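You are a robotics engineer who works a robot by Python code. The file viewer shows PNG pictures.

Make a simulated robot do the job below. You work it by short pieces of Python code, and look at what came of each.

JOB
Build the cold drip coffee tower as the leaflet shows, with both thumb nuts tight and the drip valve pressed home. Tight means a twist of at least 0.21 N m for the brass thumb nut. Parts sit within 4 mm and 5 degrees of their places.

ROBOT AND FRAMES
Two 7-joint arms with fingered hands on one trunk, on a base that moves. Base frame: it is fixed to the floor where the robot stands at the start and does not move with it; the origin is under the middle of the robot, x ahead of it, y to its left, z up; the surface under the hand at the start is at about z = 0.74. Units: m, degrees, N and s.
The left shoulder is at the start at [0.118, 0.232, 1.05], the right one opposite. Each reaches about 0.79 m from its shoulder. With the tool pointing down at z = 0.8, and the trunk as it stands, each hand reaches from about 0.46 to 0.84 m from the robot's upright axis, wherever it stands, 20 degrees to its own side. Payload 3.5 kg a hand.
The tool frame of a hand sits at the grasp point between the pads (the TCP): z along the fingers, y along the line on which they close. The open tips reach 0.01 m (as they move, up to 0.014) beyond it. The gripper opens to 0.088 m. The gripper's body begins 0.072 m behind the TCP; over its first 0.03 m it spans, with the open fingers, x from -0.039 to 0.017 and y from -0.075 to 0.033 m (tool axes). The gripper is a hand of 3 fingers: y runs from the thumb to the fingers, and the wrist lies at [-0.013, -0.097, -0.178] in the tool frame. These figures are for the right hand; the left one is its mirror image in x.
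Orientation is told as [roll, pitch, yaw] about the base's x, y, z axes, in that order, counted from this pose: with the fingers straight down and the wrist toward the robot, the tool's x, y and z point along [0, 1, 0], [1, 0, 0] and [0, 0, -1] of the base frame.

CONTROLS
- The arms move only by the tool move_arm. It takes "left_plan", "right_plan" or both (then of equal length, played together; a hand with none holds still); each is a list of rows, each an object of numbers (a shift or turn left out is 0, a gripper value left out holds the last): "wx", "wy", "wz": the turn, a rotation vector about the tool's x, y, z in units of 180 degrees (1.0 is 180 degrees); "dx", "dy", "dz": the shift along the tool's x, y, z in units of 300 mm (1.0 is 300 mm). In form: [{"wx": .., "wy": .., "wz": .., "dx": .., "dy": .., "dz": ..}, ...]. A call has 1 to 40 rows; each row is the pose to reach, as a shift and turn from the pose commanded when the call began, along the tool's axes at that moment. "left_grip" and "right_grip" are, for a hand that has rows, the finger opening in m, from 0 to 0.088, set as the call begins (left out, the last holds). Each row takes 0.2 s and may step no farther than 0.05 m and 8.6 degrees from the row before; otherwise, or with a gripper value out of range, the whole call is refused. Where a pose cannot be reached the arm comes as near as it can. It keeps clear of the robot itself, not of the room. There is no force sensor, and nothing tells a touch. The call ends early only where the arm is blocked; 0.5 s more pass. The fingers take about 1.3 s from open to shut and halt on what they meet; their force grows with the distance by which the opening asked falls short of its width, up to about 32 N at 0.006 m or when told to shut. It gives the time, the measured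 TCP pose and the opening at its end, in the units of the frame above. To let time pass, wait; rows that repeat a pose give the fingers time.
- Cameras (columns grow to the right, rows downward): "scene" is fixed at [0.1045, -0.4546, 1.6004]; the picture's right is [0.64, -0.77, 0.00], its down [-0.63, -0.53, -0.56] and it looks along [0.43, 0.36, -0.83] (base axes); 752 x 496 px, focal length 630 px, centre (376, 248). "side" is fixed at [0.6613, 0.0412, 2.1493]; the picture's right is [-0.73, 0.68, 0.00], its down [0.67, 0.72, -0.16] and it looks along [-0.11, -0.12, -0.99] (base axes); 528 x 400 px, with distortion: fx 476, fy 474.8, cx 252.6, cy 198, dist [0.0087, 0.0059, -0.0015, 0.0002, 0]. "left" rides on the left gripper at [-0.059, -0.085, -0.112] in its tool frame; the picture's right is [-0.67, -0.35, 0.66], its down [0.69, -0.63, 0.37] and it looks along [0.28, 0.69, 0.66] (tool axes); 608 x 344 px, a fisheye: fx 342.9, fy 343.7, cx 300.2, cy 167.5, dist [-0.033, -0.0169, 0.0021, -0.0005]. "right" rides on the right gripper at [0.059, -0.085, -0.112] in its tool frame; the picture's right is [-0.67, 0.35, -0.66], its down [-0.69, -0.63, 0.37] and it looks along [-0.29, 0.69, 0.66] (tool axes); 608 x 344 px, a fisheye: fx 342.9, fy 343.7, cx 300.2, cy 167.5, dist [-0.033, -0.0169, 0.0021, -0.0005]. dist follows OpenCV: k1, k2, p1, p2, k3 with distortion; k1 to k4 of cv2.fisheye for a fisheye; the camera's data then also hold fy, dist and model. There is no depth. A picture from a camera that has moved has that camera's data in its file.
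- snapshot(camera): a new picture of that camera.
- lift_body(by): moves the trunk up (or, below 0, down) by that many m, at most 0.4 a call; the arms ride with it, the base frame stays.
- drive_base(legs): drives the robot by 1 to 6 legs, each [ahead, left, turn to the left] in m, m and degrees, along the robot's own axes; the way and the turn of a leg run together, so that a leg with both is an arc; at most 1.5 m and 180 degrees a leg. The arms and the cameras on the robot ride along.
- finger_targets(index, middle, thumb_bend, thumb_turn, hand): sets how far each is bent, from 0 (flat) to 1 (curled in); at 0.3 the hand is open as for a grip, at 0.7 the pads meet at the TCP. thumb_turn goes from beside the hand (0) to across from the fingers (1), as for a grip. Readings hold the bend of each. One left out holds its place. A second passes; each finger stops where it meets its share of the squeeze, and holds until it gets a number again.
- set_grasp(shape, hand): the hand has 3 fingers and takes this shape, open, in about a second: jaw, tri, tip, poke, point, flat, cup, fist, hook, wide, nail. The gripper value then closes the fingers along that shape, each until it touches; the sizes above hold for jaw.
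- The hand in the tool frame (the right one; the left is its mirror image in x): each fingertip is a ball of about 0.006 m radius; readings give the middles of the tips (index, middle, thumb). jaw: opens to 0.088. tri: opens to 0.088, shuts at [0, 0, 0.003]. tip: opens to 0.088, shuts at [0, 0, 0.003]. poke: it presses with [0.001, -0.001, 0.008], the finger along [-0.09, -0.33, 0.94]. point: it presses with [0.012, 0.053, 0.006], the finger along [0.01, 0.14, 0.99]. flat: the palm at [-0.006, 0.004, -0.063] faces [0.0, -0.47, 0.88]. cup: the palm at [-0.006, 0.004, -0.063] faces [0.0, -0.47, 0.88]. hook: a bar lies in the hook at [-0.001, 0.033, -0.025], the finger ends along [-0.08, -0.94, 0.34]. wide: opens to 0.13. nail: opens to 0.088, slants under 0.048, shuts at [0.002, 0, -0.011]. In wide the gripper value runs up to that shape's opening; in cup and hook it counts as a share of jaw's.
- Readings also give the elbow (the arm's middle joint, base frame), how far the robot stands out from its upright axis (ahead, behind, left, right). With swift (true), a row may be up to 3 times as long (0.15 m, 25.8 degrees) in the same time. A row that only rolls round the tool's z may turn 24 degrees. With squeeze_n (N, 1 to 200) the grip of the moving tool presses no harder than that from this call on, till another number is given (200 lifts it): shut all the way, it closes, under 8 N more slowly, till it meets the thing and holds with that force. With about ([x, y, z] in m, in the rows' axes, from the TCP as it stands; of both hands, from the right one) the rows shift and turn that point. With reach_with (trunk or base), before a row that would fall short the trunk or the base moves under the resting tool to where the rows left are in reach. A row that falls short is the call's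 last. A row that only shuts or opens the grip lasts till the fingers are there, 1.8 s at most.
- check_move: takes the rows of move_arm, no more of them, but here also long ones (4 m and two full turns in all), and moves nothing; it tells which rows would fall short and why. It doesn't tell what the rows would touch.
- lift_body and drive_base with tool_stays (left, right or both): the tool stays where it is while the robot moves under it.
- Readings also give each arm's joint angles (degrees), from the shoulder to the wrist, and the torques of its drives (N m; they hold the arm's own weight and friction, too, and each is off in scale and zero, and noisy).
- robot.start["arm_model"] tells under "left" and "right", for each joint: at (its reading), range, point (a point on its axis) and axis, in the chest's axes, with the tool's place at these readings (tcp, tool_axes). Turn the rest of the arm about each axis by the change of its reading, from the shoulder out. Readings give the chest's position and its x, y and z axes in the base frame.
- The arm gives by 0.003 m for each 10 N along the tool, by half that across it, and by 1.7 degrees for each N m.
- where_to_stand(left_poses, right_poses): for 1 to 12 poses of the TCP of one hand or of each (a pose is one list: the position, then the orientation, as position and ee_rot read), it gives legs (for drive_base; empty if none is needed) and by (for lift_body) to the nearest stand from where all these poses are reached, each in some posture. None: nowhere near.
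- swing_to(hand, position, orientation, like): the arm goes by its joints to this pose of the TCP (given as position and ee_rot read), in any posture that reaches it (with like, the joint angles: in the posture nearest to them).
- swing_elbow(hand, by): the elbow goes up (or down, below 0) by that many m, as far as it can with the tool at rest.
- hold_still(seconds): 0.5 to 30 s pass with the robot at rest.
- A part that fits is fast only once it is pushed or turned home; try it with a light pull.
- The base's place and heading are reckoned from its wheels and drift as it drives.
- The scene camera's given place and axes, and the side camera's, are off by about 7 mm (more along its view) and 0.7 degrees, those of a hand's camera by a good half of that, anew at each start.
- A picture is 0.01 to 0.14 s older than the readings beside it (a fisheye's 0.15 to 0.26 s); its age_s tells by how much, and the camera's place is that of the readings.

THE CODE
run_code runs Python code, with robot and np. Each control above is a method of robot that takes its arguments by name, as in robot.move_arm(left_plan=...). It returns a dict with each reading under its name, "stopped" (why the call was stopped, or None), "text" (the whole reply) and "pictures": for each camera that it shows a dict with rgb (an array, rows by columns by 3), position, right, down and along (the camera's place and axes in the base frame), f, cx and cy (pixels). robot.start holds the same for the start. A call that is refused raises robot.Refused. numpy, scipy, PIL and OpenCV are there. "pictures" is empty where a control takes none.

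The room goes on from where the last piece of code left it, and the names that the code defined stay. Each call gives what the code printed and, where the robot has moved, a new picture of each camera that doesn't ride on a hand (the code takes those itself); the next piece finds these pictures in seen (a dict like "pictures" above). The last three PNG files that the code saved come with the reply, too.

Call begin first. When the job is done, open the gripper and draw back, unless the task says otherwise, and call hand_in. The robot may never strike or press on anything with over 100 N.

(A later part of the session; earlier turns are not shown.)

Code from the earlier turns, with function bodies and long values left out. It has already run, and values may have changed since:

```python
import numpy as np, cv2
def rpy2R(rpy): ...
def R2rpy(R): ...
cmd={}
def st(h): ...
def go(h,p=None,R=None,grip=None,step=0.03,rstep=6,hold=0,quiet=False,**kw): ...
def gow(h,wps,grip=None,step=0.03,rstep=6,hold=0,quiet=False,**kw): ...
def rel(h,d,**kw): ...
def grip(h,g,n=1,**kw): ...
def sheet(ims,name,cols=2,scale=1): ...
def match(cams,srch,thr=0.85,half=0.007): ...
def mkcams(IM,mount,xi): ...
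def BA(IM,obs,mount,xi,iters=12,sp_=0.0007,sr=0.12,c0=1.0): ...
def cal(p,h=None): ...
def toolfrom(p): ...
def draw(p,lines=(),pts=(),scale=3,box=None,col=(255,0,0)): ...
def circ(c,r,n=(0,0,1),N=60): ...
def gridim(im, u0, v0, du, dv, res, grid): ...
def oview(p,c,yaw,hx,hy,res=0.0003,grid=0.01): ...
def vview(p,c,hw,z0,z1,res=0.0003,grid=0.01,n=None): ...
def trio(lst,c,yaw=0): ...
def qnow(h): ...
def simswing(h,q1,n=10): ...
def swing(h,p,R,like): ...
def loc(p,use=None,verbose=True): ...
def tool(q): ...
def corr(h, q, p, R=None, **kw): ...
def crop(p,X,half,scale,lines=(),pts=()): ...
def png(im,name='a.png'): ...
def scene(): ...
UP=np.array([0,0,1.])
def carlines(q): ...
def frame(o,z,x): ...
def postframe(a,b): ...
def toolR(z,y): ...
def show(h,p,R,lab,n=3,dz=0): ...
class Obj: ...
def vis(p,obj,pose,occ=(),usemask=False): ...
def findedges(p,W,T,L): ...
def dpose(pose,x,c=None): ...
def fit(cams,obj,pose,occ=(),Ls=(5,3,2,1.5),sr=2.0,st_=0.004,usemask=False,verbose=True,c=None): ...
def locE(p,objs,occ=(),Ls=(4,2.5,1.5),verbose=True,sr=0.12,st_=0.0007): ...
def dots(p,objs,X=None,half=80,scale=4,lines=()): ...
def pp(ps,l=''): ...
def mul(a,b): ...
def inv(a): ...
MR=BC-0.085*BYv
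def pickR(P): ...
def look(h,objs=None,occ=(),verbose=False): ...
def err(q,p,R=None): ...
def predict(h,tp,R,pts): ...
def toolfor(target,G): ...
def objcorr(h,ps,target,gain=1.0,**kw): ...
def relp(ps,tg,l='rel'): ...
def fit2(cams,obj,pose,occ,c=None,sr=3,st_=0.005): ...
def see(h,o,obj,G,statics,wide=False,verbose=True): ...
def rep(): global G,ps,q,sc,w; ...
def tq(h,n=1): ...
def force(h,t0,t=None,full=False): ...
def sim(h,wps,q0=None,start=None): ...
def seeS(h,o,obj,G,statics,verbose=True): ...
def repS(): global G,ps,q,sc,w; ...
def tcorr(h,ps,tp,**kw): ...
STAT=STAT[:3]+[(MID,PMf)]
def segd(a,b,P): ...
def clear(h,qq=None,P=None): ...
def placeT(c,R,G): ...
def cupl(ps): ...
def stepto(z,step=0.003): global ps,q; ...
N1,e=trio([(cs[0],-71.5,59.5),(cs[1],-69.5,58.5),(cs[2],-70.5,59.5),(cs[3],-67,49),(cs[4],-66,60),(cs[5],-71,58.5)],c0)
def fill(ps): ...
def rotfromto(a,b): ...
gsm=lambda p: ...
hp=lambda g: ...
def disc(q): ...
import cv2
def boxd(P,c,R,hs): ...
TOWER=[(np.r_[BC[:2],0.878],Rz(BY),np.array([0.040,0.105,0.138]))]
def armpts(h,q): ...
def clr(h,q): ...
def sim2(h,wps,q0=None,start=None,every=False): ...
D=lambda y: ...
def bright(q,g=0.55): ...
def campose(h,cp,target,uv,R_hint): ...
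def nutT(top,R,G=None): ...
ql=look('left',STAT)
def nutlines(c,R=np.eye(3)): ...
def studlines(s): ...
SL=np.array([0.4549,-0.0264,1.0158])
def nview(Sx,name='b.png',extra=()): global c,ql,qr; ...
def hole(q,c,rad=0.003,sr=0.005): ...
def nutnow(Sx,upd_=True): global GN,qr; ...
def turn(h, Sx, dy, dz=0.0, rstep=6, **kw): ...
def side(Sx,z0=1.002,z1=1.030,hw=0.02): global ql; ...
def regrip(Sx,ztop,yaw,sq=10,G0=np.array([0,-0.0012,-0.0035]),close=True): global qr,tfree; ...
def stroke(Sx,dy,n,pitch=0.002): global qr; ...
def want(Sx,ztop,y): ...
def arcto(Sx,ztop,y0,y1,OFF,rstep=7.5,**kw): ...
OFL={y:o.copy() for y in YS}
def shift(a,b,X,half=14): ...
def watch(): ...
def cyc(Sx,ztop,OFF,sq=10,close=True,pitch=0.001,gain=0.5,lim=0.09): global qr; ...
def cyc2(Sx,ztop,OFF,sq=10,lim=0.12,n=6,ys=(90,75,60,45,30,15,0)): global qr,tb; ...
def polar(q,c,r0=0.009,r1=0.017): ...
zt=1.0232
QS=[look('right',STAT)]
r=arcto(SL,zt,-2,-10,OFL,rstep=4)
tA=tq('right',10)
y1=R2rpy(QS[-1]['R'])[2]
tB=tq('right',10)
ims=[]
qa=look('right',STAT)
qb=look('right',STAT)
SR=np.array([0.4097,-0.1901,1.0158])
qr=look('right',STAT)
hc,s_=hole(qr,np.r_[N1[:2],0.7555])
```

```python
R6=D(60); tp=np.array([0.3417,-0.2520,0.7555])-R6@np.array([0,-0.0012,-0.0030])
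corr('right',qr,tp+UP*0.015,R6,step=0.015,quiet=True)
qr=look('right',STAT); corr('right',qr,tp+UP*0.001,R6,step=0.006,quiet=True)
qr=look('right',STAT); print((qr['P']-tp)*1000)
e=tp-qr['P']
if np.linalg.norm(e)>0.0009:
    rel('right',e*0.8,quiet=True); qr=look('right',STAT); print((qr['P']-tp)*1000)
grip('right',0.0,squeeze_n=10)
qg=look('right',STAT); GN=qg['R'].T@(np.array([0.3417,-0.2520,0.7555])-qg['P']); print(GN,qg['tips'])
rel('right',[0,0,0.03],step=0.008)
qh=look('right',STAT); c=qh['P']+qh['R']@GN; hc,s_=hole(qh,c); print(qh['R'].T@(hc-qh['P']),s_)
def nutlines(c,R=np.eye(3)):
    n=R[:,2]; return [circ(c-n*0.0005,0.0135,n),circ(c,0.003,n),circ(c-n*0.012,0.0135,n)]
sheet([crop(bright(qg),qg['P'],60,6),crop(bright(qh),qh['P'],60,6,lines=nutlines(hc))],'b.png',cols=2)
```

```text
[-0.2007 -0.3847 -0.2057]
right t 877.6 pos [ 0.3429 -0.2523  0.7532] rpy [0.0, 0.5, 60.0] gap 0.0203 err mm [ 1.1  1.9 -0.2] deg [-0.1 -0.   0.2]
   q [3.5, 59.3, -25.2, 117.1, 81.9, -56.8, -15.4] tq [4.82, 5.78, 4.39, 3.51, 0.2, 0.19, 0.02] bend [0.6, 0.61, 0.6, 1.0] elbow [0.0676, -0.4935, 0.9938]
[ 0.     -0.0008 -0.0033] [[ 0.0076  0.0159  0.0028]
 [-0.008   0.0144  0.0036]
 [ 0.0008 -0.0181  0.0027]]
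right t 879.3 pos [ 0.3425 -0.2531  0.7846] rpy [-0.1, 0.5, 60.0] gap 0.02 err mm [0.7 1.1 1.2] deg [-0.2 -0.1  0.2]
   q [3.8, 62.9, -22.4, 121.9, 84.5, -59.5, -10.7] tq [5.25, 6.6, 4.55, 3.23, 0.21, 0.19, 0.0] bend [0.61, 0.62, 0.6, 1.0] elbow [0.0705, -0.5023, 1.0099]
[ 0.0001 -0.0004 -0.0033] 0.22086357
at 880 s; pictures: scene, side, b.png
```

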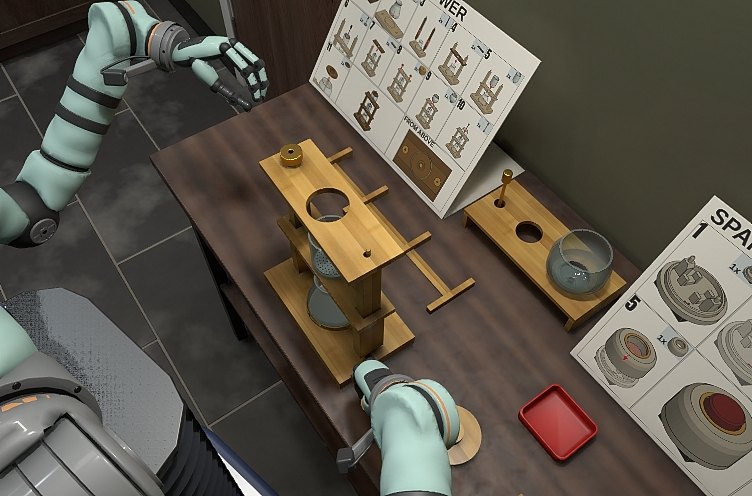

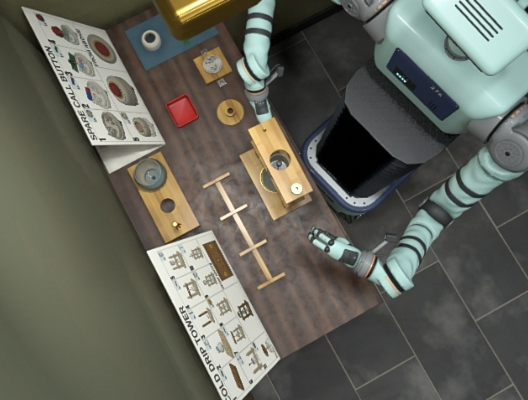

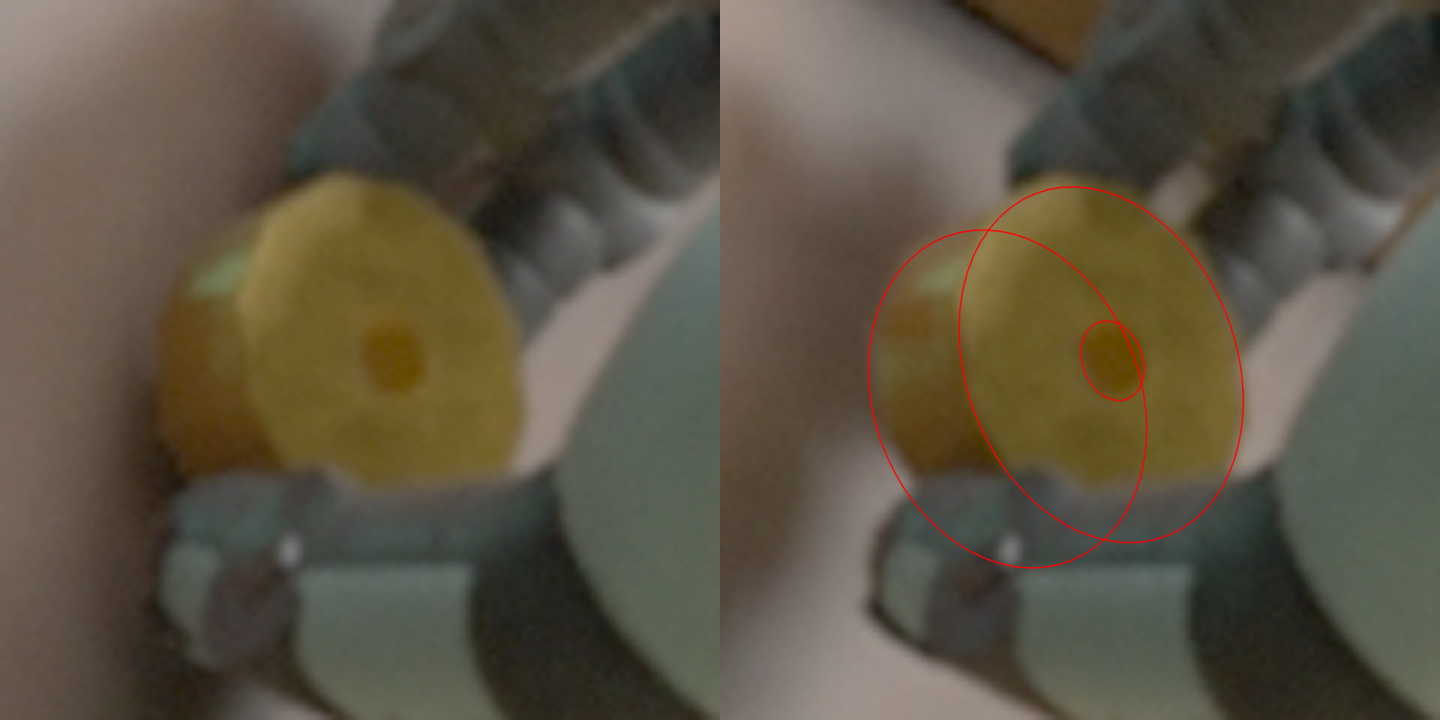

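```python
RN=D(40)
w=[([0.345,-0.27,0.86],R6),([0.35,-0.285,0.95],R6),([0.37,-0.275,1.06],R6),(np.r_[SR[:2],1.06],RN)]
qe=sim2('right',w+[(np.r_[SR[:2],1.02],D(y)) for y in (40,0,45,90,0)])
gow('right',w)
qr=look('right',STAT); corr('right',qr,nutT(SR+UP*0.021,RN),RN,step=0.01,quiet=True)
hc=nutnow(SR); nview(SR)
```

```text
[ 0.345 -0.27   0.86 ] [ 0.  0. 60.] q [  4.  74. -14. 128.  97. -61.  -8.] marg 16 e 0.0000 {'fore': 0.103, 'hand': 0.045, 'cam': 0.125, 'up': 0.283}
[ 0.35  -0.285  0.95 ] [ 0.  0. 60.] q [  3.  87.  -1. 130. 116. -63.  -7.] marg 14 e 0.0000 {'fore': 0.121, 'hand': 0.059, 'cam': 0.134, 'up': 0.287}
[ 0.37  -0.275  1.06 ] [ 0.  0. 60.] q [ 20.  98.  -0. 126. 135. -71.  -1.] marg 18 e 0.0000 {'fore': 0.166, 'hand': 0.075, 'cam': 0.149, 'up': 0.282}
[ 0.41 -0.19  1.06] [ 0.  0. 40.] q [ 60.  81. -33. 132. 108. -81.  50.] marg 12 e 0.0001 {'fore': 0.174, 'hand': 0.089, 'cam': 0.137, 'up': 0.26}
[ 0.41 -0.19  1.02] [ 0.  0. 40.] q [ 53.  79. -34. 134.  99. -77.  50.] marg 10 e 0.0000 {'fore': 0.136, 'hand': 0.049, 'cam': 0.1, 'up': 0.258}
[ 0.41 -0.19  1.02] [0. 0. 0.] q [  69.   74.  -50.  141.   93. -108.  115.] marg 3 e 0.0000 {'fore': 0.132, 'hand': 0.049, 'cam': 0.1, 'up': 0.243}
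[ 0.41 -0.19  1.02] [ 0.  0. 45.] q [ 53.  79. -34. 132. 103. -75.  42.] marg 12 e 0.0000 {'fore': 0.132, 'hand': 0.049, 'cam': 0.1, 'up': 0.245}
[ 0.41 -0.19  1.02] [ 0.  0. 90.] q [ 55.  70. -32. 115. 136. -90. -11.] marg 28 e 0.0000 {'fore': 0.137, 'hand': 0.049, 'cam': 0.1, 'up': 0.239}
[ 0.41 -0.19  1.02] [0. 0. 0.] q [  70.   75.  -52.  141.   93. -107.  115.] marg 3 e 0.0000 {'fore': 0.132, 'hand': 0.049, 'cam': 0.1, 'up': 0.243}
right t 883.3 pos [ 0.4102 -0.189   1.0625] rpy [-0.2, 0.0, 40.1] gap 0.0188 err mm [0.5 1.1 2.5] deg [-0.2 -0.1  0.1]
   q [60.6, 81.5, -32.6, 133.2, 108.6, -81.7, 51.8] tq [9.17, 5.45, 5.33, 0.15, -0.36, 0.24, -0.03] bend [0.61, 0.61, 0.6, 1.0] elbow [0.2086, -0.5066, 1.1775]
hole-stud [-1.5  0.4 20.7] score 1.14 GN [ 0.4 -0.9 -3.3] tilt [ 0.3  0.  40.2]
nut-stud [-1.4  0.3 20.8] nut bottom above tip 4.8 tips [[7.6, 15.9, 2.8], [-7.3, 15.1, 4.3], [0.2, -17.5, 2.4]]
at 886 s; pictures: scene, side, b.png
```

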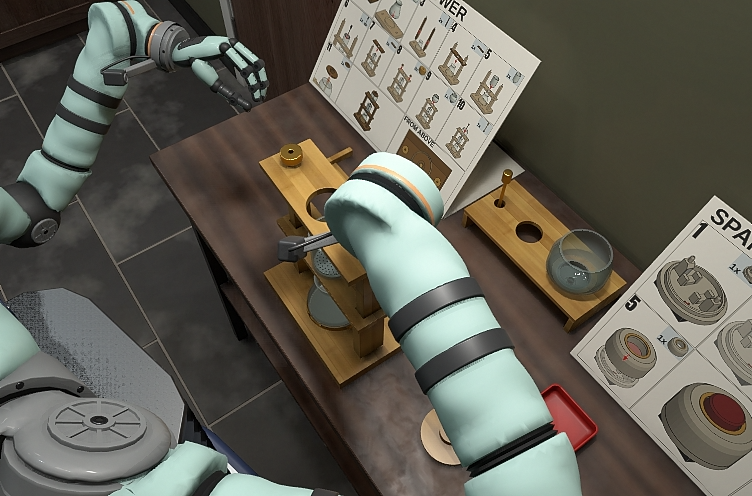

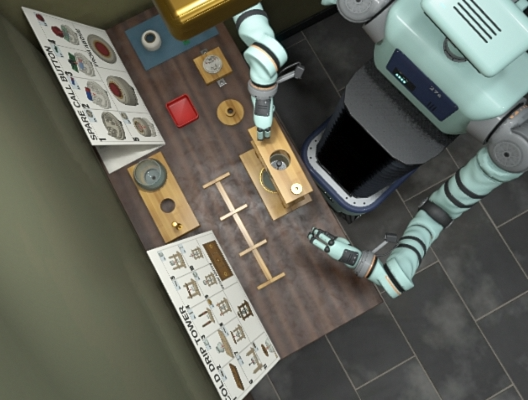

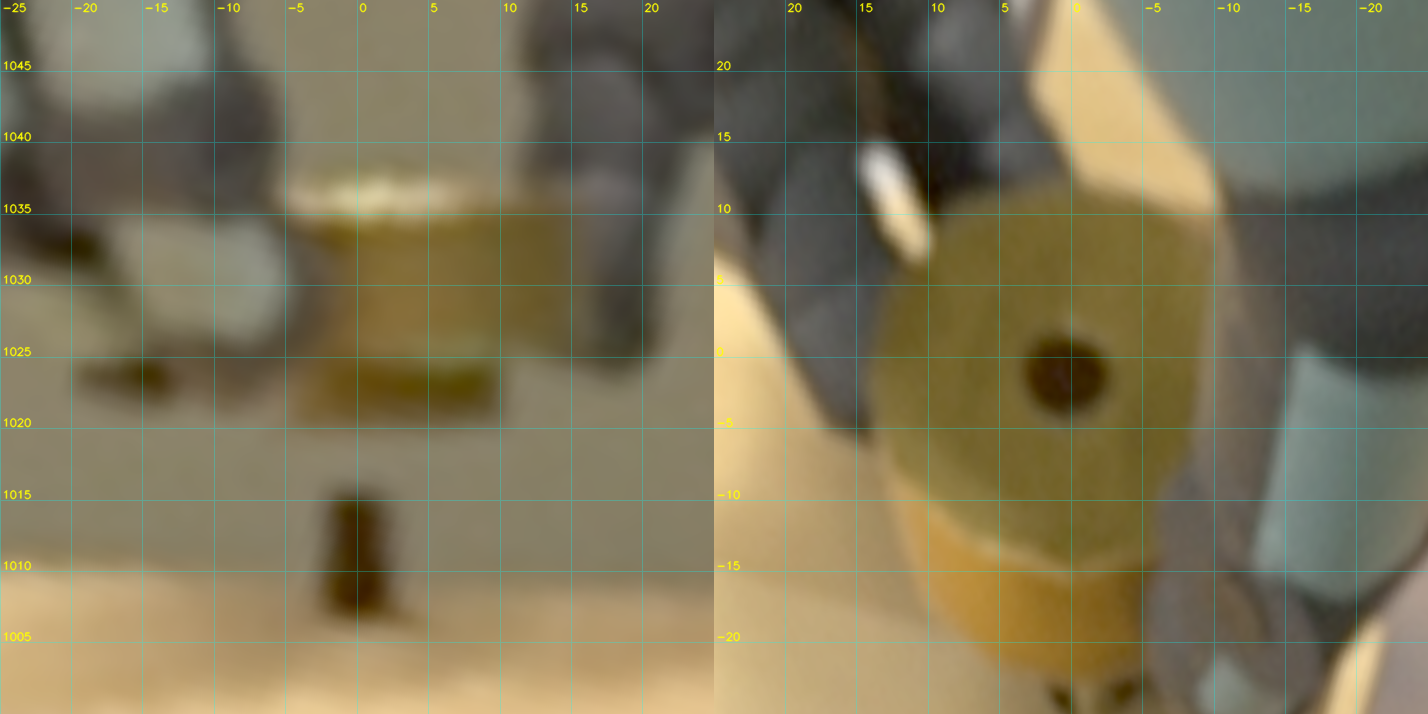

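```python
rel('right',[0.0019,-0.0003,-0.003],quiet=True,hold=1)
hc=nutnow(SR); nview(SR)
```

```text
hole-stud [-0.   0.4 18. ] score 1.12 GN [ 0.9 -1.1 -3.3] tilt [ 0.3 -0.  40.2]
nut-stud [-0.   0.4 18.1] nut bottom above tip 2.1 tips [[7.6, 15.9, 2.8], [-7.3, 15.1, 4.3], [1.0, -18.6, 2.6]]
at 888 s; pictures: scene, side, b.png
```

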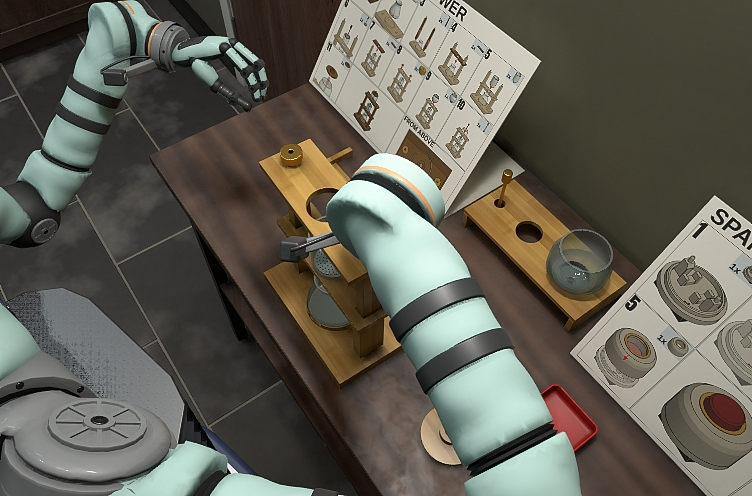

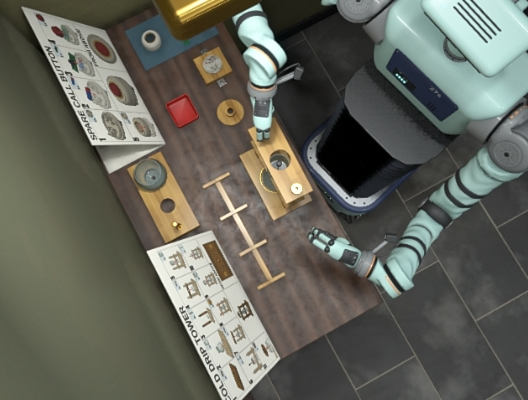

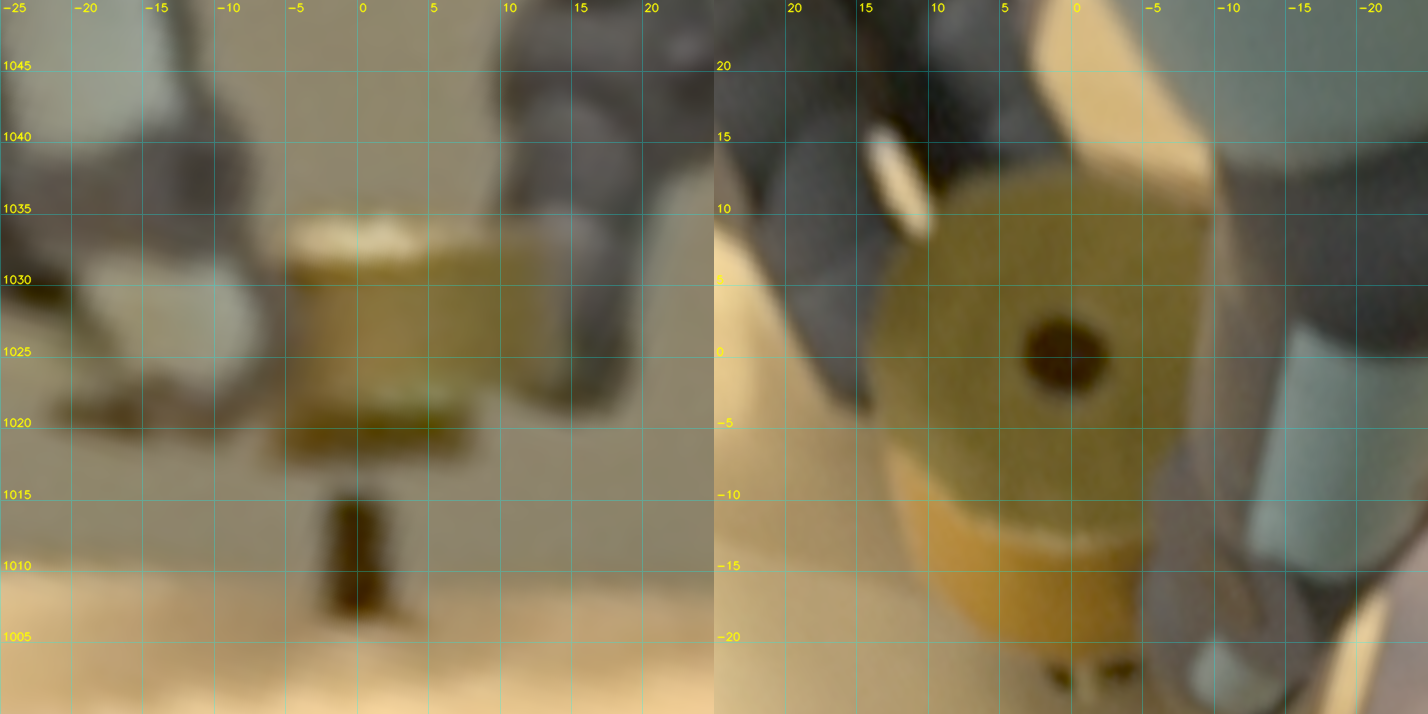

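```python
rel('right',[0.0006,-0.0003,-0.001],quiet=True)
t0=tq('right',4)
for i in range(8):
    rel('right',[0,0,-0.0013],quiet=True)
    F=force('right',t0,tq('right',2)); hc=nutnow(SR); print('   F',np.round(F,1))
    if F[2]>3: break
nview(SR)
```

```text
hole-stud [ 0.9 -1.2 15.6] score 1.10 GN [ 0.6 -1.3 -3.3] tilt [ 0.3 -0.  40.2]
   F [ 0.  -0.2  0.2]
hole-stud [ 1.6 -0.7 13.9] score 1.15 GN [ 0.1 -1.4 -3.3] tilt [ 0.2 -0.1 40.1]
   F [-0.2  0.1 -0.1]
hole-stud [ 1.  -1.1 13.2] score 1.12 GN [ 0.5 -1.  -3.3] tilt [ 0.2 -0.2 40.1]
   F [-0.1  0.   0.5]
hole-stud [-0.1 -0.4 11.1] score 1.09 GN [ 1.2 -1.4 -3.3] tilt [ 0.3 -0.1 40.2]
   F [ 0.1  0.3 -0.8]
hole-stud [ 0.7 -0.1 10.3] score 1.04 GN [ 1.  -1.  -3.3] tilt [ 0.3 -0.1 40.2]
   F [0.2 0.3 2.5]
hole-stud [ 0.7 -0.1 10.3] score 0.98 GN [ 0.9 -0.7 -3.3] tilt [ 0.3 -0.1 39.7]
   F [0.3 0.7 3.8]
nut-stud [ 0.7 -0.1 10.3] nut bottom above tip -5.7 tips [[7.6, 15.9, 2.8], [-7.0, 14.0, 2.4], [2.1, -17.9, 3.1]]
at 904 s; pictures: scene, side, b.png
```

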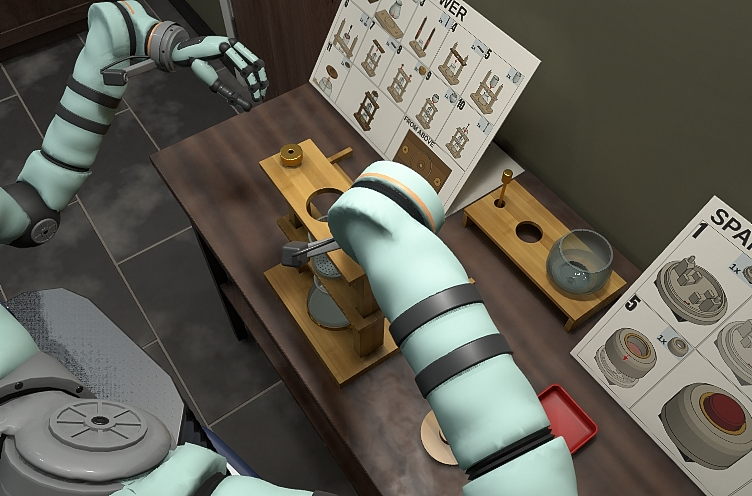

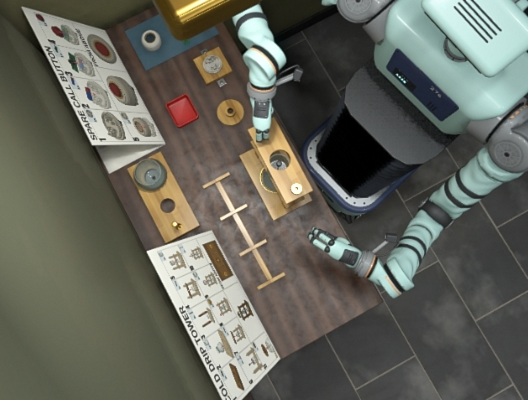

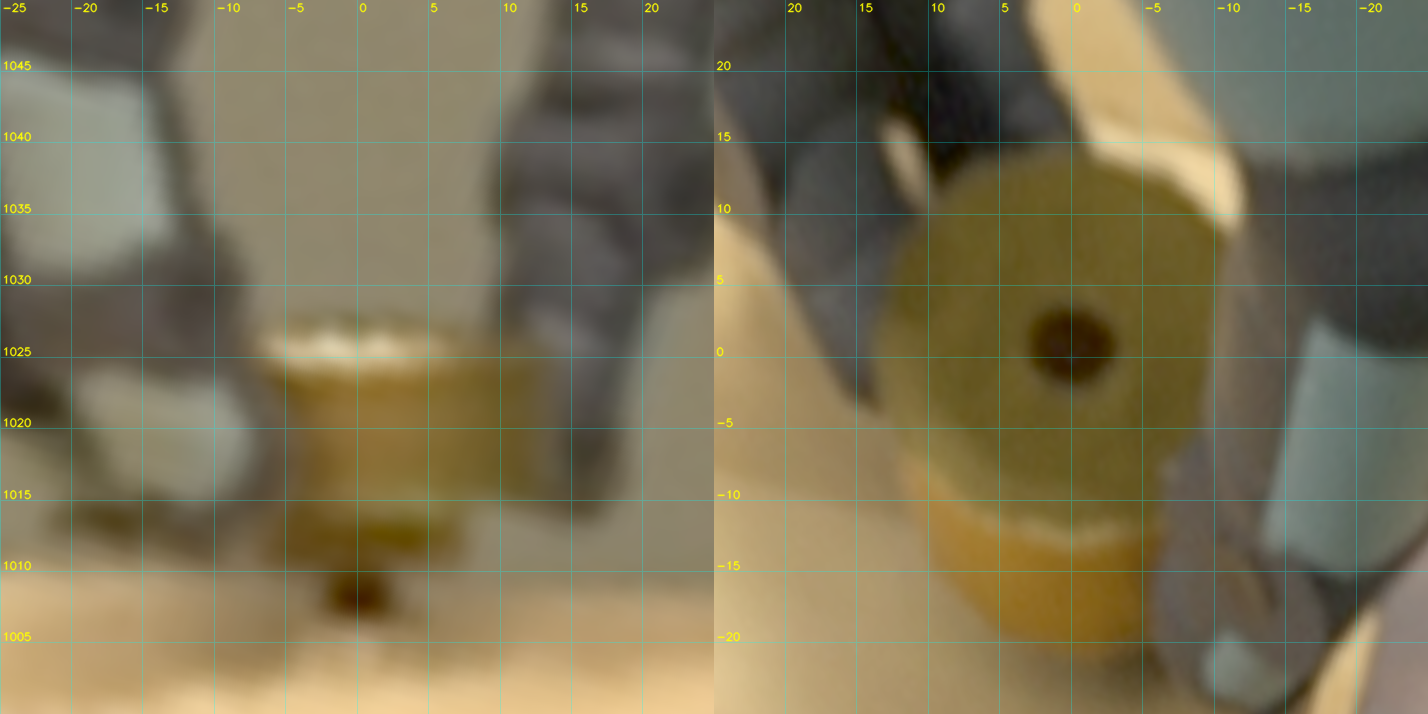

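```python
r=turn('right',SR,-15,quiet=True); hc=nutnow(SR)
r=turn('right',SR,-15,quiet=True); hc=nutnow(SR)
grip('right',0.044,quiet=True); qr=look('right',STAT)
YS=[100,77.5,55,32.5,10]
o=cmd['right'][0]-qr['P']; print(o); OFR={y:o.copy() for y in YS}
zt=1.0258
print(cyc(SR,zt,OFR,close=False,gain=0.9))
ims=[side(SR)]; REF=ql
for k in range(3):
    res=cyc(SR,zt,OFR,gain=0.4); zt-=0.00025; ims.append(side(SR)); print(np.array(watch()).tolist())
    if res: break
print(res); sheet(ims,'b.png',cols=2); st('right')
```

```text
hole-stud [ 1.1  0.3 10.4] score 0.98 GN [ 0.8 -0.7 -3.3] tilt [ 0.1 -0.3 24.8]
hole-stud [1.3 0.3 9.9] score 0.84 GN [ 1.3 -0.7 -3.3] tilt [ 0.4 -0.3  9.7]
[-0.0018 -0.0021 -0.0004]
100 [-0.2, 0.0, 0.1] lag 0.19 t7 0.00 | 77.5 [-0.2, -0.0, -0.5] lag 0.01 t7 0.00 | 55 [-1.4, -0.5, -0.1] lag 0.10 t7 0.00 | 32.5 [-0.8, -0.1, -1.1] lag -0.01 t7 0.00 | 10 [-1.2, 0.1, -0.0] lag 0.06 t7 0.00
None
100 [-0.9, -0.0, -1.0] lag 0.32 t7 0.00 | 77.5 [-1.6, 0.3, -0.8] lag 0.30 t7 0.04 | 55 [0.0, 1.6, -1.1] lag 0.24 t7 -0.03 | 32.5 [0.2, 1.4, -0.7] lag 0.16 t7 0.04 | 10 [-0.1, 1.3, -1.1] lag 0.01 t7 -0.05
[[-0.2, 0.0, 0.99], [0.0, 0.0, 1.0], [-0.2, 0.0, 1.0]]
100 [0.1, 0.5, -0.8] lag 0.28 t7 0.00 | 77.5 [-1.3, 0.6, -0.2] lag 0.27 t7 -0.04 | 55 [-0.2, 0.7, 0.2] lag 0.02 t7 -0.02 | 32.5 [-0.1, 0.8, -0.2] lag 0.10 t7 -0.09 | 10 [-0.1, 1.2, -0.2] lag -0.00 t7 -0.03
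[[0.2, -0.2, 0.98], [0.2, 0.0, 0.99], [0.2, 0.0, 1.0]]
100 [-0.9, 0.5, 0.1] lag -0.05 t7 0.00 | 77.5 [0.1, 1.3, -0.3] lag 0.15 t7 -0.09 | 55 [0.5, 1.3, -0.5] lag 0.12 t7 -0.03 | 32.5 [0.6, 0.7, -0.2] lag 0.05 t7 -0.09 | 10 [-0.2, 0.5, -0.2] lag -0.02 t7 -0.08
[[0.2, 0.0, 0.99], [0.4, 0.2, 0.99], [0.2, 0.0, 1.0]]
None
right t 970.9 pos [ 0.4107 -0.1918  1.0219] rpy [0.2, -0.1, 10.0] gap 0.0199 err mm [-0.2  1.2  0.2] deg [ 0.2 -0.1  0. ]
   q [68.0, 78.9, -49.8, 141.0, 89.9, -94.3, 98.9] tq [8.6, 4.18, 4.23, 0.71, -0.16, -0.22, -0.06] bend [0.62, 0.62, 0.59, 1.0] elbow [0.2267, -0.4928, 1.1818]
at 971 s; pictures: scene, side, b.png
```

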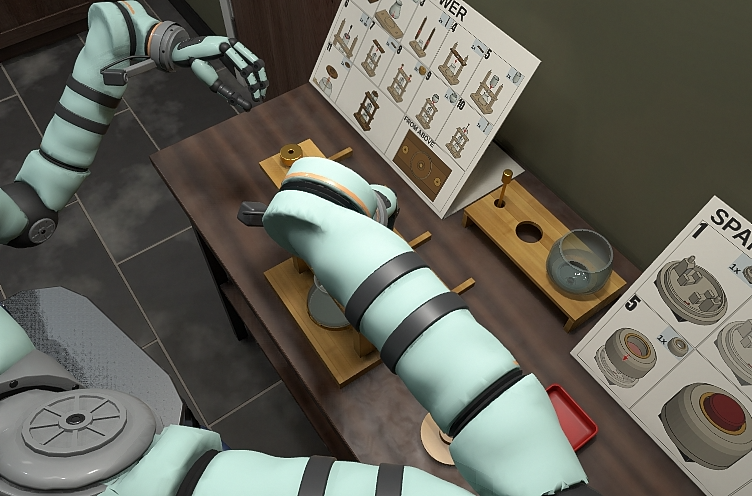

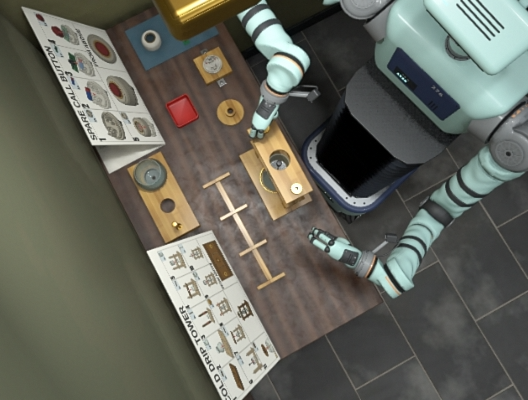

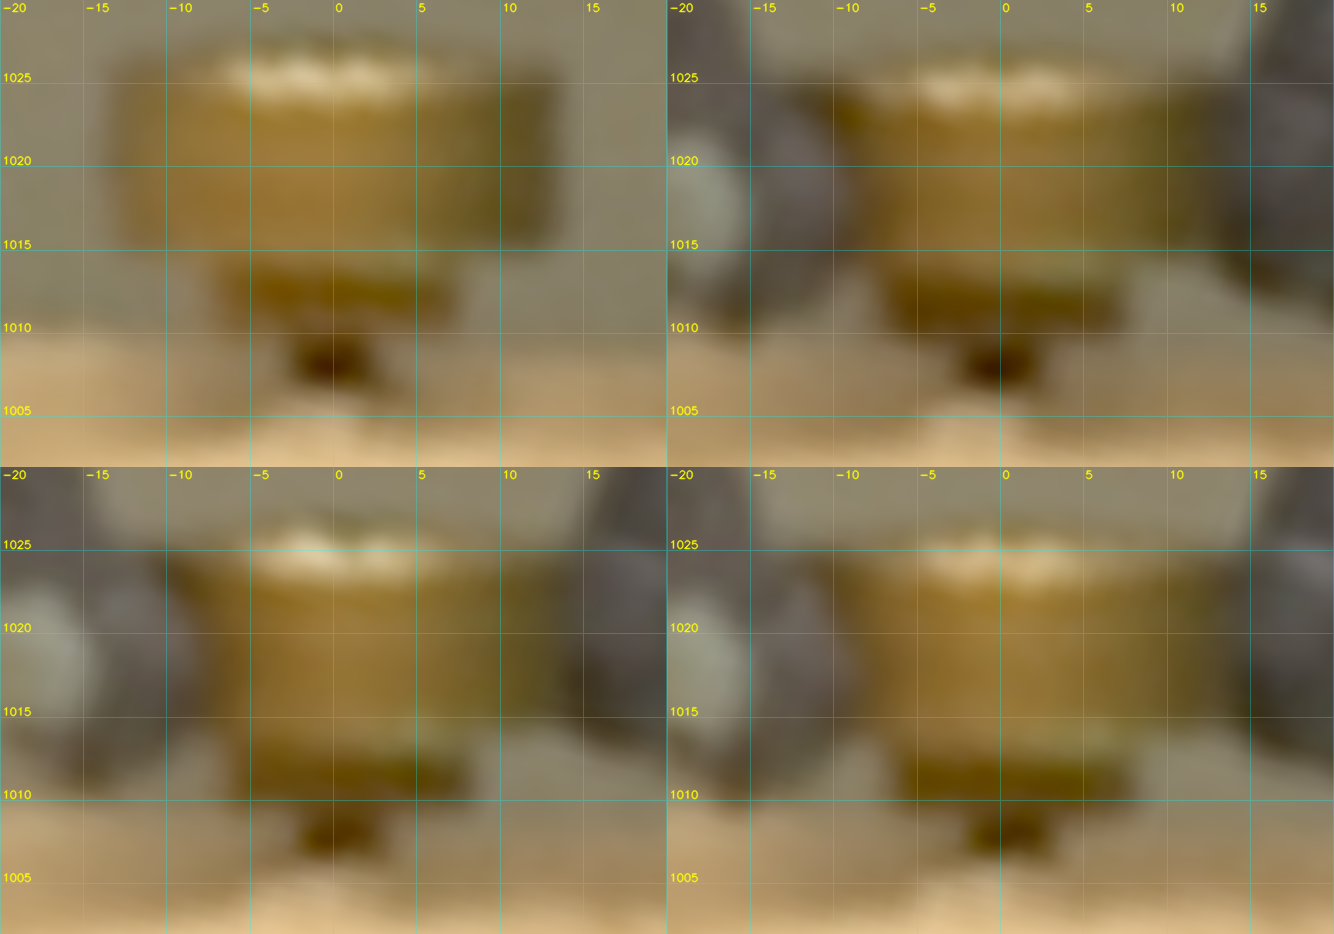

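```python
ims=[]
for k in range(8):
    res=cyc(SR,max(zt,1.0238),OFR,gain=0.3,lim=0.135); zt-=0.00025
    if k%2 or res: ims.append(side(SR)); print(np.array(watch()).tolist())
    if res: break
print(res,zt); sheet(ims,'b.png',cols=2); st('right')
```

```text
100 [-0.7, 0.6, -1.9] lag 0.23 t7 0.00 | 77.5 [-0.3, -0.3, -1.0] lag 0.14 t7 0.02 | 55 [-0.1, 0.4, -1.0] lag 0.13 t7 0.00 | 32.5 [-0.6, 0.8, -1.1] lag -0.06 t7 -0.03 | 10 [0.1, 0.7, -1.1] lag 0.23 t7 -0.04
100 [0.5, 0.5, 0.2] lag 0.26 t7 0.00 | 77.5 [-0.2, 0.2, 0.5] lag 0.15 t7 0.00 | 55 [-0.1, 0.5, 0.1] lag 0.05 t7 -0.04 | 32.5 [-0.5, 0.2, 0.3] lag 0.07 t7 -0.08 | 10 [0.0, -0.4, 0.1] lag 0.17 t7 -0.03
[[-0.2, -0.2, 0.99], [0.2, 0.0, 1.0], [0.2, 0.0, 1.0]]
100 [-0.9, -0.5, -0.7] lag 0.30 t7 0.00 | 77.5 [-0.3, -0.1, -0.9] lag 0.30 t7 -0.01 | 55 [-0.8, -0.1, -0.5] lag 0.10 t7 -0.01 | 32.5 [-1.2, -0.3, -0.4] lag 0.01 t7 -0.04 | 10 [-0.6, 0.2, -0.6] lag 0.09 t7 -0.03
100 [-1.4, 0.1, 0.3] lag 0.34 t7 0.00 | 77.5 [-0.5, 0.6, 0.2] lag 0.32 t7 0.01 | 55 [-0.6, 0.3, -0.2] lag 0.17 t7 -0.09 | 32.5 [-0.3, 0.4, 0.3] lag -0.08 t7 -0.07 | 10 [-0.2, -0.3, -0.2] lag 0.10 t7 -0.10
[[-0.4, 0.0, 0.98], [0.2, 0.2, 1.0], [0.0, 0.0, 1.0]]
100 [-1.0, -0.5, 0.3] lag 0.38 t7 0.00 | 77.5 [-0.2, 0.4, -0.2] lag 0.14 t7 -0.01 | 55 [-0.2, 0.3, 0.0] lag 0.04 t7 -0.05 | 32.5 [-0.2, 0.3, 0.1] lag -0.01 t7 -0.04 | 10 [0.2, 0.0, 0.1] lag 0.25 t7 0.00
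100 [0.9, 0.0, -0.2] lag 0.22 t7 0.00 | 77.5 [0.5, 0.1, -0.2] lag 0.07 t7 -0.01 | 55 [0.0, -0.0, -0.6] lag 0.05 t7 -0.03 | 32.5 [0.1, -0.3, -0.3] lag 0.23 t7 -0.02 | 10 [0.2, -0.1, -0.1] lag 0.06 t7 -0.00
[[-0.6, -0.2, 0.96], [0.2, 0.0, 1.0], [0.4, 0.0, 1.0]]
100 [-0.3, 0.4, 0.8] lag 0.30 t7 0.00 | 77.5 [0.1, 1.2, 0.6] lag 0.46 t7 -0.01 | 55 [0.4, 0.9, 0.3] lag 0.14 t7 -0.07 | 32.5 [0.2, 0.6, 0.5] lag -0.21 t7 -0.03 | 10 [0.3, 0.2, 0.6] lag 0.01 t7 -0.03
100 [0.4, 0.8, -0.0] lag 0.16 t7 0.00 | 77.5 [0.5, -0.1, 0.2] lag 0.05 t7 0.01 | 55 [0.5, 0.4, 0.4] lag 0.02 t7 0.01 | 32.5 [0.5, -0.7, 0.2] lag -0.17 t7 -0.03 | 10 [-0.0, -0.0, 0.1] lag 0.03 t7 -0.01
[[0.8, 0.0, 0.96], [0.4, 0.0, 0.99], [0.8, -0.2, 1.0]]
None 1.0230499999999991
right t 1108.0 pos [ 0.4115 -0.1908  1.0188] rpy [0.0, -0.1, 10.1] gap 0.0188 err mm [ 0.6  2.4 -1.8] deg [ 0.  -0.1  0.1]
   q [77.1, 82.2, -59.3, 141.6, 89.3, -88.9, 99.1] tq [9.33, 4.37, 4.74, 0.49, -0.39, -0.08, 0.0] bend [0.62, 0.64, 0.59, 1.0] elbow [0.2275, -0.494, 1.2082]
at 1108 s; pictures: scene, side, b.png
```

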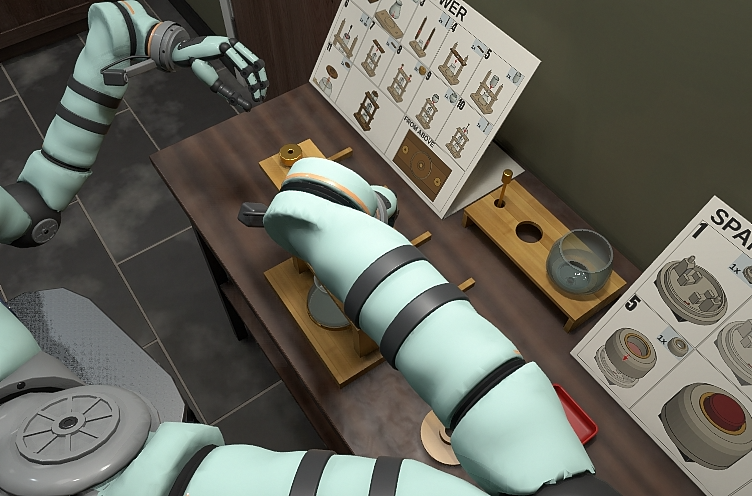

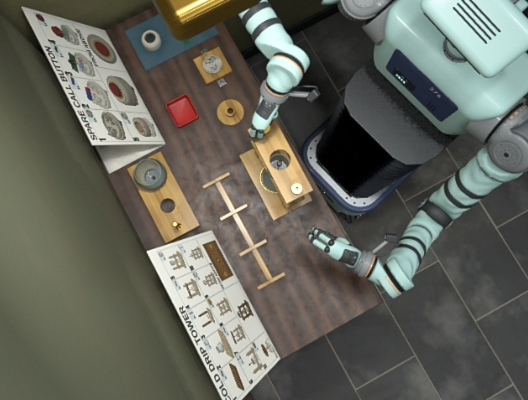

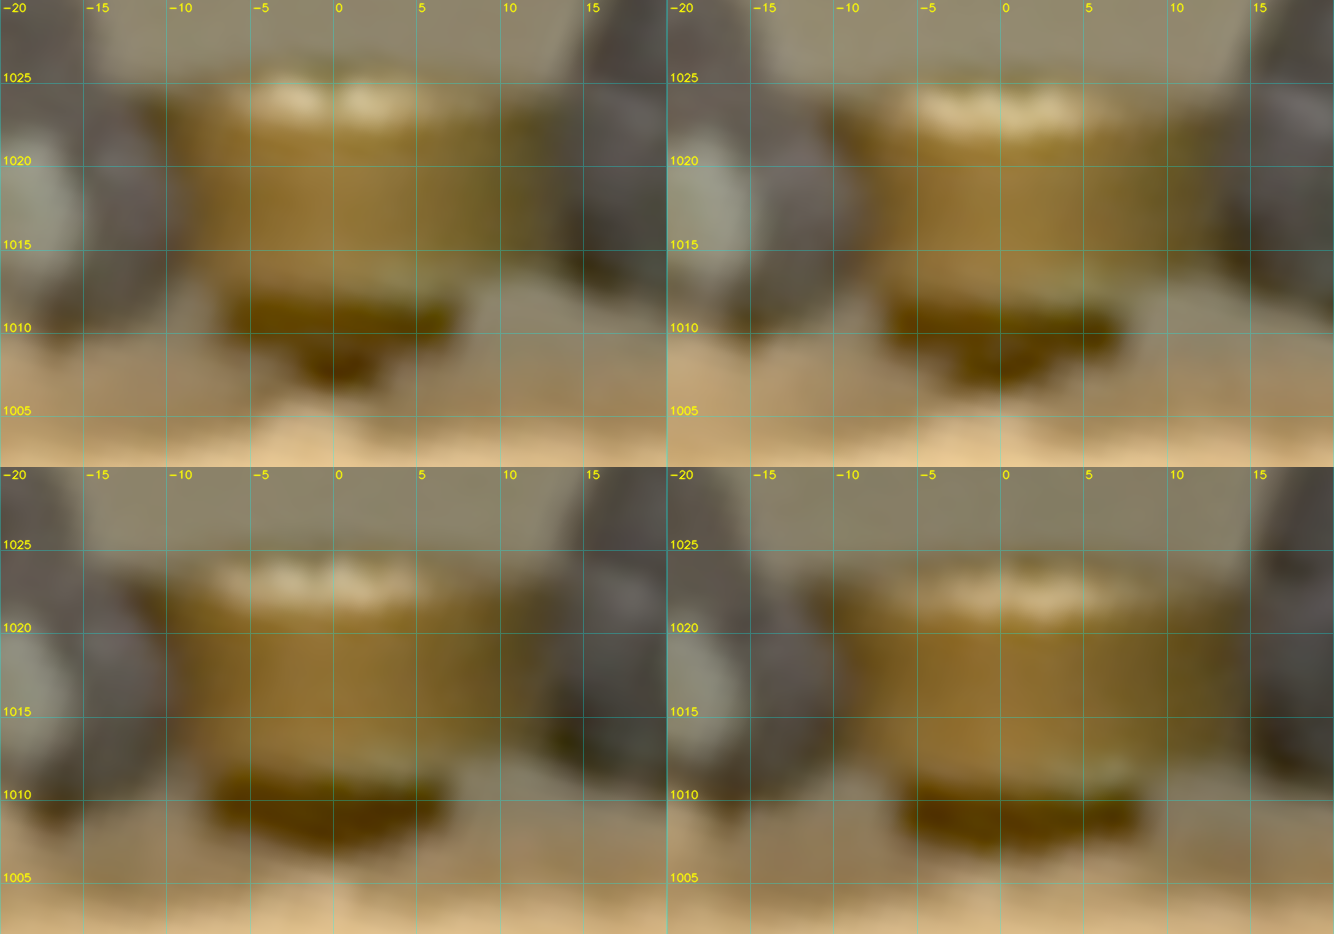

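```python
def cyc3(Sx,ztop,OFF,sq=10,lim=0.075,n=3,ys=(100,77.5,55,32.5,10),gain=0.3,w=False):
    global qr
    grip('right',0.044,quiet=True)
    y=R2rpy(cmd['right'][1])[2]
    r=arcto(Sx,ztop,y,ys[0]+4,OFF,rstep=8.4); r=arcto(Sx,ztop,ys[0]+4,ys[0],OFF)
    grip('right',0.0,squeeze_n=sq,quiet=True); out=[]; res=None
    for i,y in enumerate(ys[1:]):
        r=arcto(Sx,ztop,ys[i],y,OFF,rstep=6)
        if r.get('bad'): return 'bad'
        qr=look('right',STAT); e=want(Sx,ztop,y)-qr['P']
        if y in OFF: OFF[y]=OFF[y]+gain*e
        t=tq('right',n); lag=R2rpy(qr['R'])[2]-y
        out.append('%g lag %.2f t7 %.3f'%(y,lag,t[6])+(str(np.array(watch())[:,:2].tolist()) if w else ''))
        if t[6]>lim or lag>0.75: res='tight'; break
    print(' | '.join(out)); return res
zt=1.0236; ims=[]
for k in range(6):
    res=cyc3(SR,zt,OFR)
    if k%2 or res: ims.append(side(SR)); print(np.array(watch()).tolist())
    if res: break
print(res,k); sheet(ims,'b.png',cols=2); st('right')
```

```text
77.5 lag 0.30 t7 0.010 | 55 lag 0.06 t7 0.003 | 32.5 lag 0.14 t7 -0.020 | 10 lag 0.03 t7 -0.007
77.5 lag 0.13 t7 -0.010 | 55 lag 0.15 t7 0.010 | 32.5 lag 0.19 t7 0.010 | 10 lag 0.02 t7 -0.037
[[-0.2, 0.0, 0.99], [0.2, 0.0, 0.99], [0.4, 0.0, 1.0]]
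77.5 lag 0.21 t7 -0.027 | 55 lag 0.06 t7 0.007 | 32.5 lag 0.21 t7 -0.017 | 10 lag 0.27 t7 -0.040
77.5 lag -0.09 t7 0.030 | 55 lag 0.26 t7 -0.007 | 32.5 lag -0.22 t7 -0.013 | 10 lag -0.03 t7 0.060
[[-0.8, -0.4, 0.94], [-0.2, -0.2, 0.99], [0.0, 0.2, 1.0]]
77.5 lag 0.21 t7 0.023 | 55 lag 0.04 t7 -0.033 | 32.5 lag 0.18 t7 -0.023 | 10 lag 0.47 t7 -0.013
77.5 lag 0.47 t7 0.127
[[-0.8, -0.4, 0.94], [-1.0, -0.4, 0.97], [-1.0, 0.6, 1.0]]
tight 5
right t 1216.6 pos [ 0.4102 -0.1886  1.0198] rpy [-0.1, -0.2, 77.9] gap 0.0173 err mm [ 0.5  2.8 -1.3] deg [ 0.2 -0.1  0.4]
   q [70.6, 84.0, -56.8, 121.5, 130.5, -64.7, -11.5] tq [10.1, 4.79, 5.52, 0.3, 0.23, 0.41, 0.06] bend [0.63, 0.62, 0.6, 1.0] elbow [0.2088, -0.5006, 1.2012]
at 1217 s; pictures: scene, side, b.png
```

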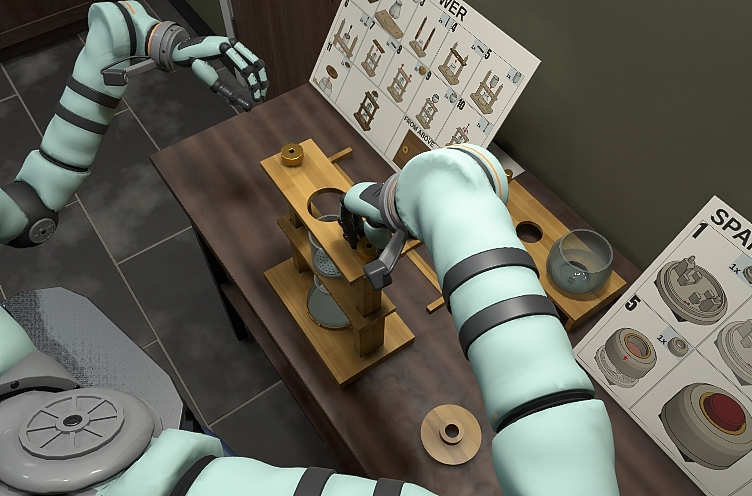

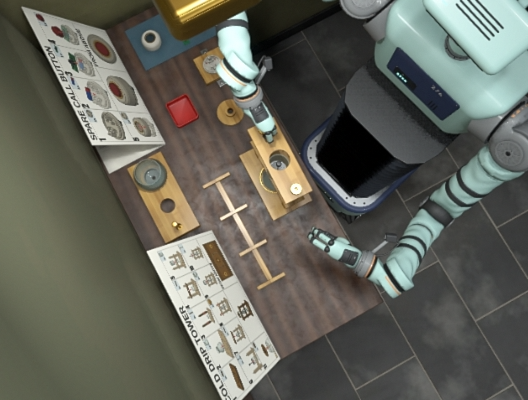

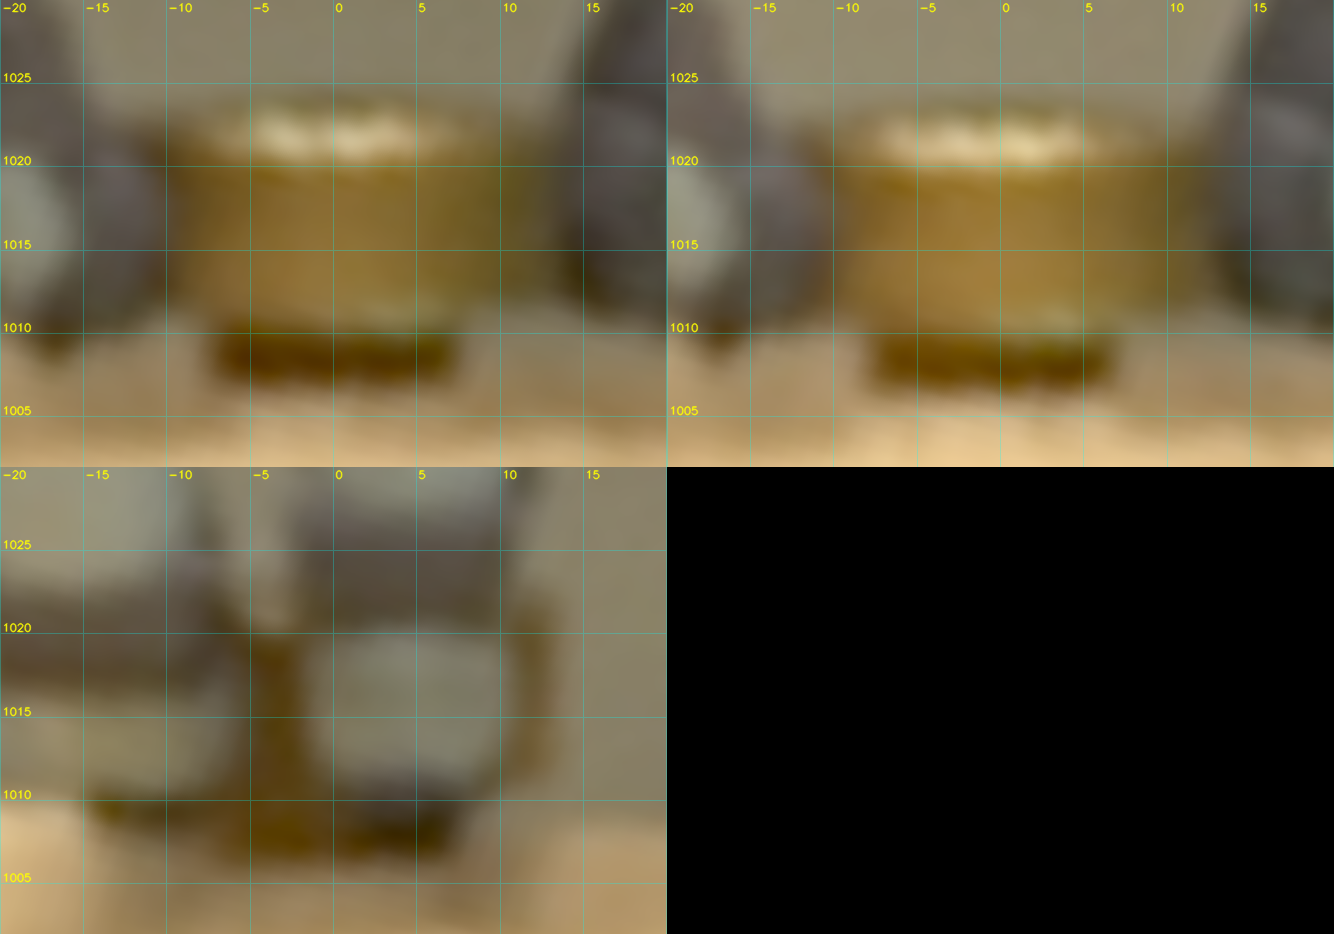

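```python
def twist():
    qa=look('right',STAT); tA=tq('right',8); w=np.array(watch())[:,:2].tolist()
    grip('right',0.044,quiet=True); tB=tq('right',8); qb=look('right',STAT)
    W=force('right',tB,tA,full=True)
    print('dt7/0.8 %.3f'%((tA-tB)[6]/0.8),'wrench',W,'yaw spring %.2f'%(R2rpy(qa['R'])[2]-R2rpy(qb['R'])[2]),'tower',w)
    return (tA-tB)[6]/0.8,W
twist()
def tighten(Sx,zt,OFF,y0,y1,sq=20):
    y=R2rpy(cmd['right'][1])[2]
    arcto(Sx,zt,y,y0+4,OFF,rstep=8.4); arcto(Sx,zt,y0+4,y0,OFF)
    grip('right',0.0,squeeze_n=sq,quiet=True)
    r=arcto(Sx,zt,y0,y1,OFF,rstep=4)
    return twist()
for k in range(3):
    a,W=tighten(SR,zt,OFR,70,35)
    if a>0.24 and W[5]>0.36: break
```

```text
dt7/0.8 0.105 wrench [ 0.07 -0.17 -0.21 -0.03  0.09  0.16] yaw spring 0.27 tower [[-0.8, -0.4], [-1.0, -0.2], [-1.0, 0.4]]
dt7/0.8 0.339 wrench [-0.44 -2.25 -0.32  0.08  0.05  0.33] yaw spring 0.33 tower [[-0.2, 0.0], [-0.6, -0.2], [-0.2, 0.2]]
dt7/0.8 0.309 wrench [-1.   -2.95 -7.47 -0.14  1.3   0.61] yaw spring 0.77 tower [[3.8, -1.2], [8.0, 8.0], [-0.2, -0.8]]
at 1265 s; pictures: scene, side
```

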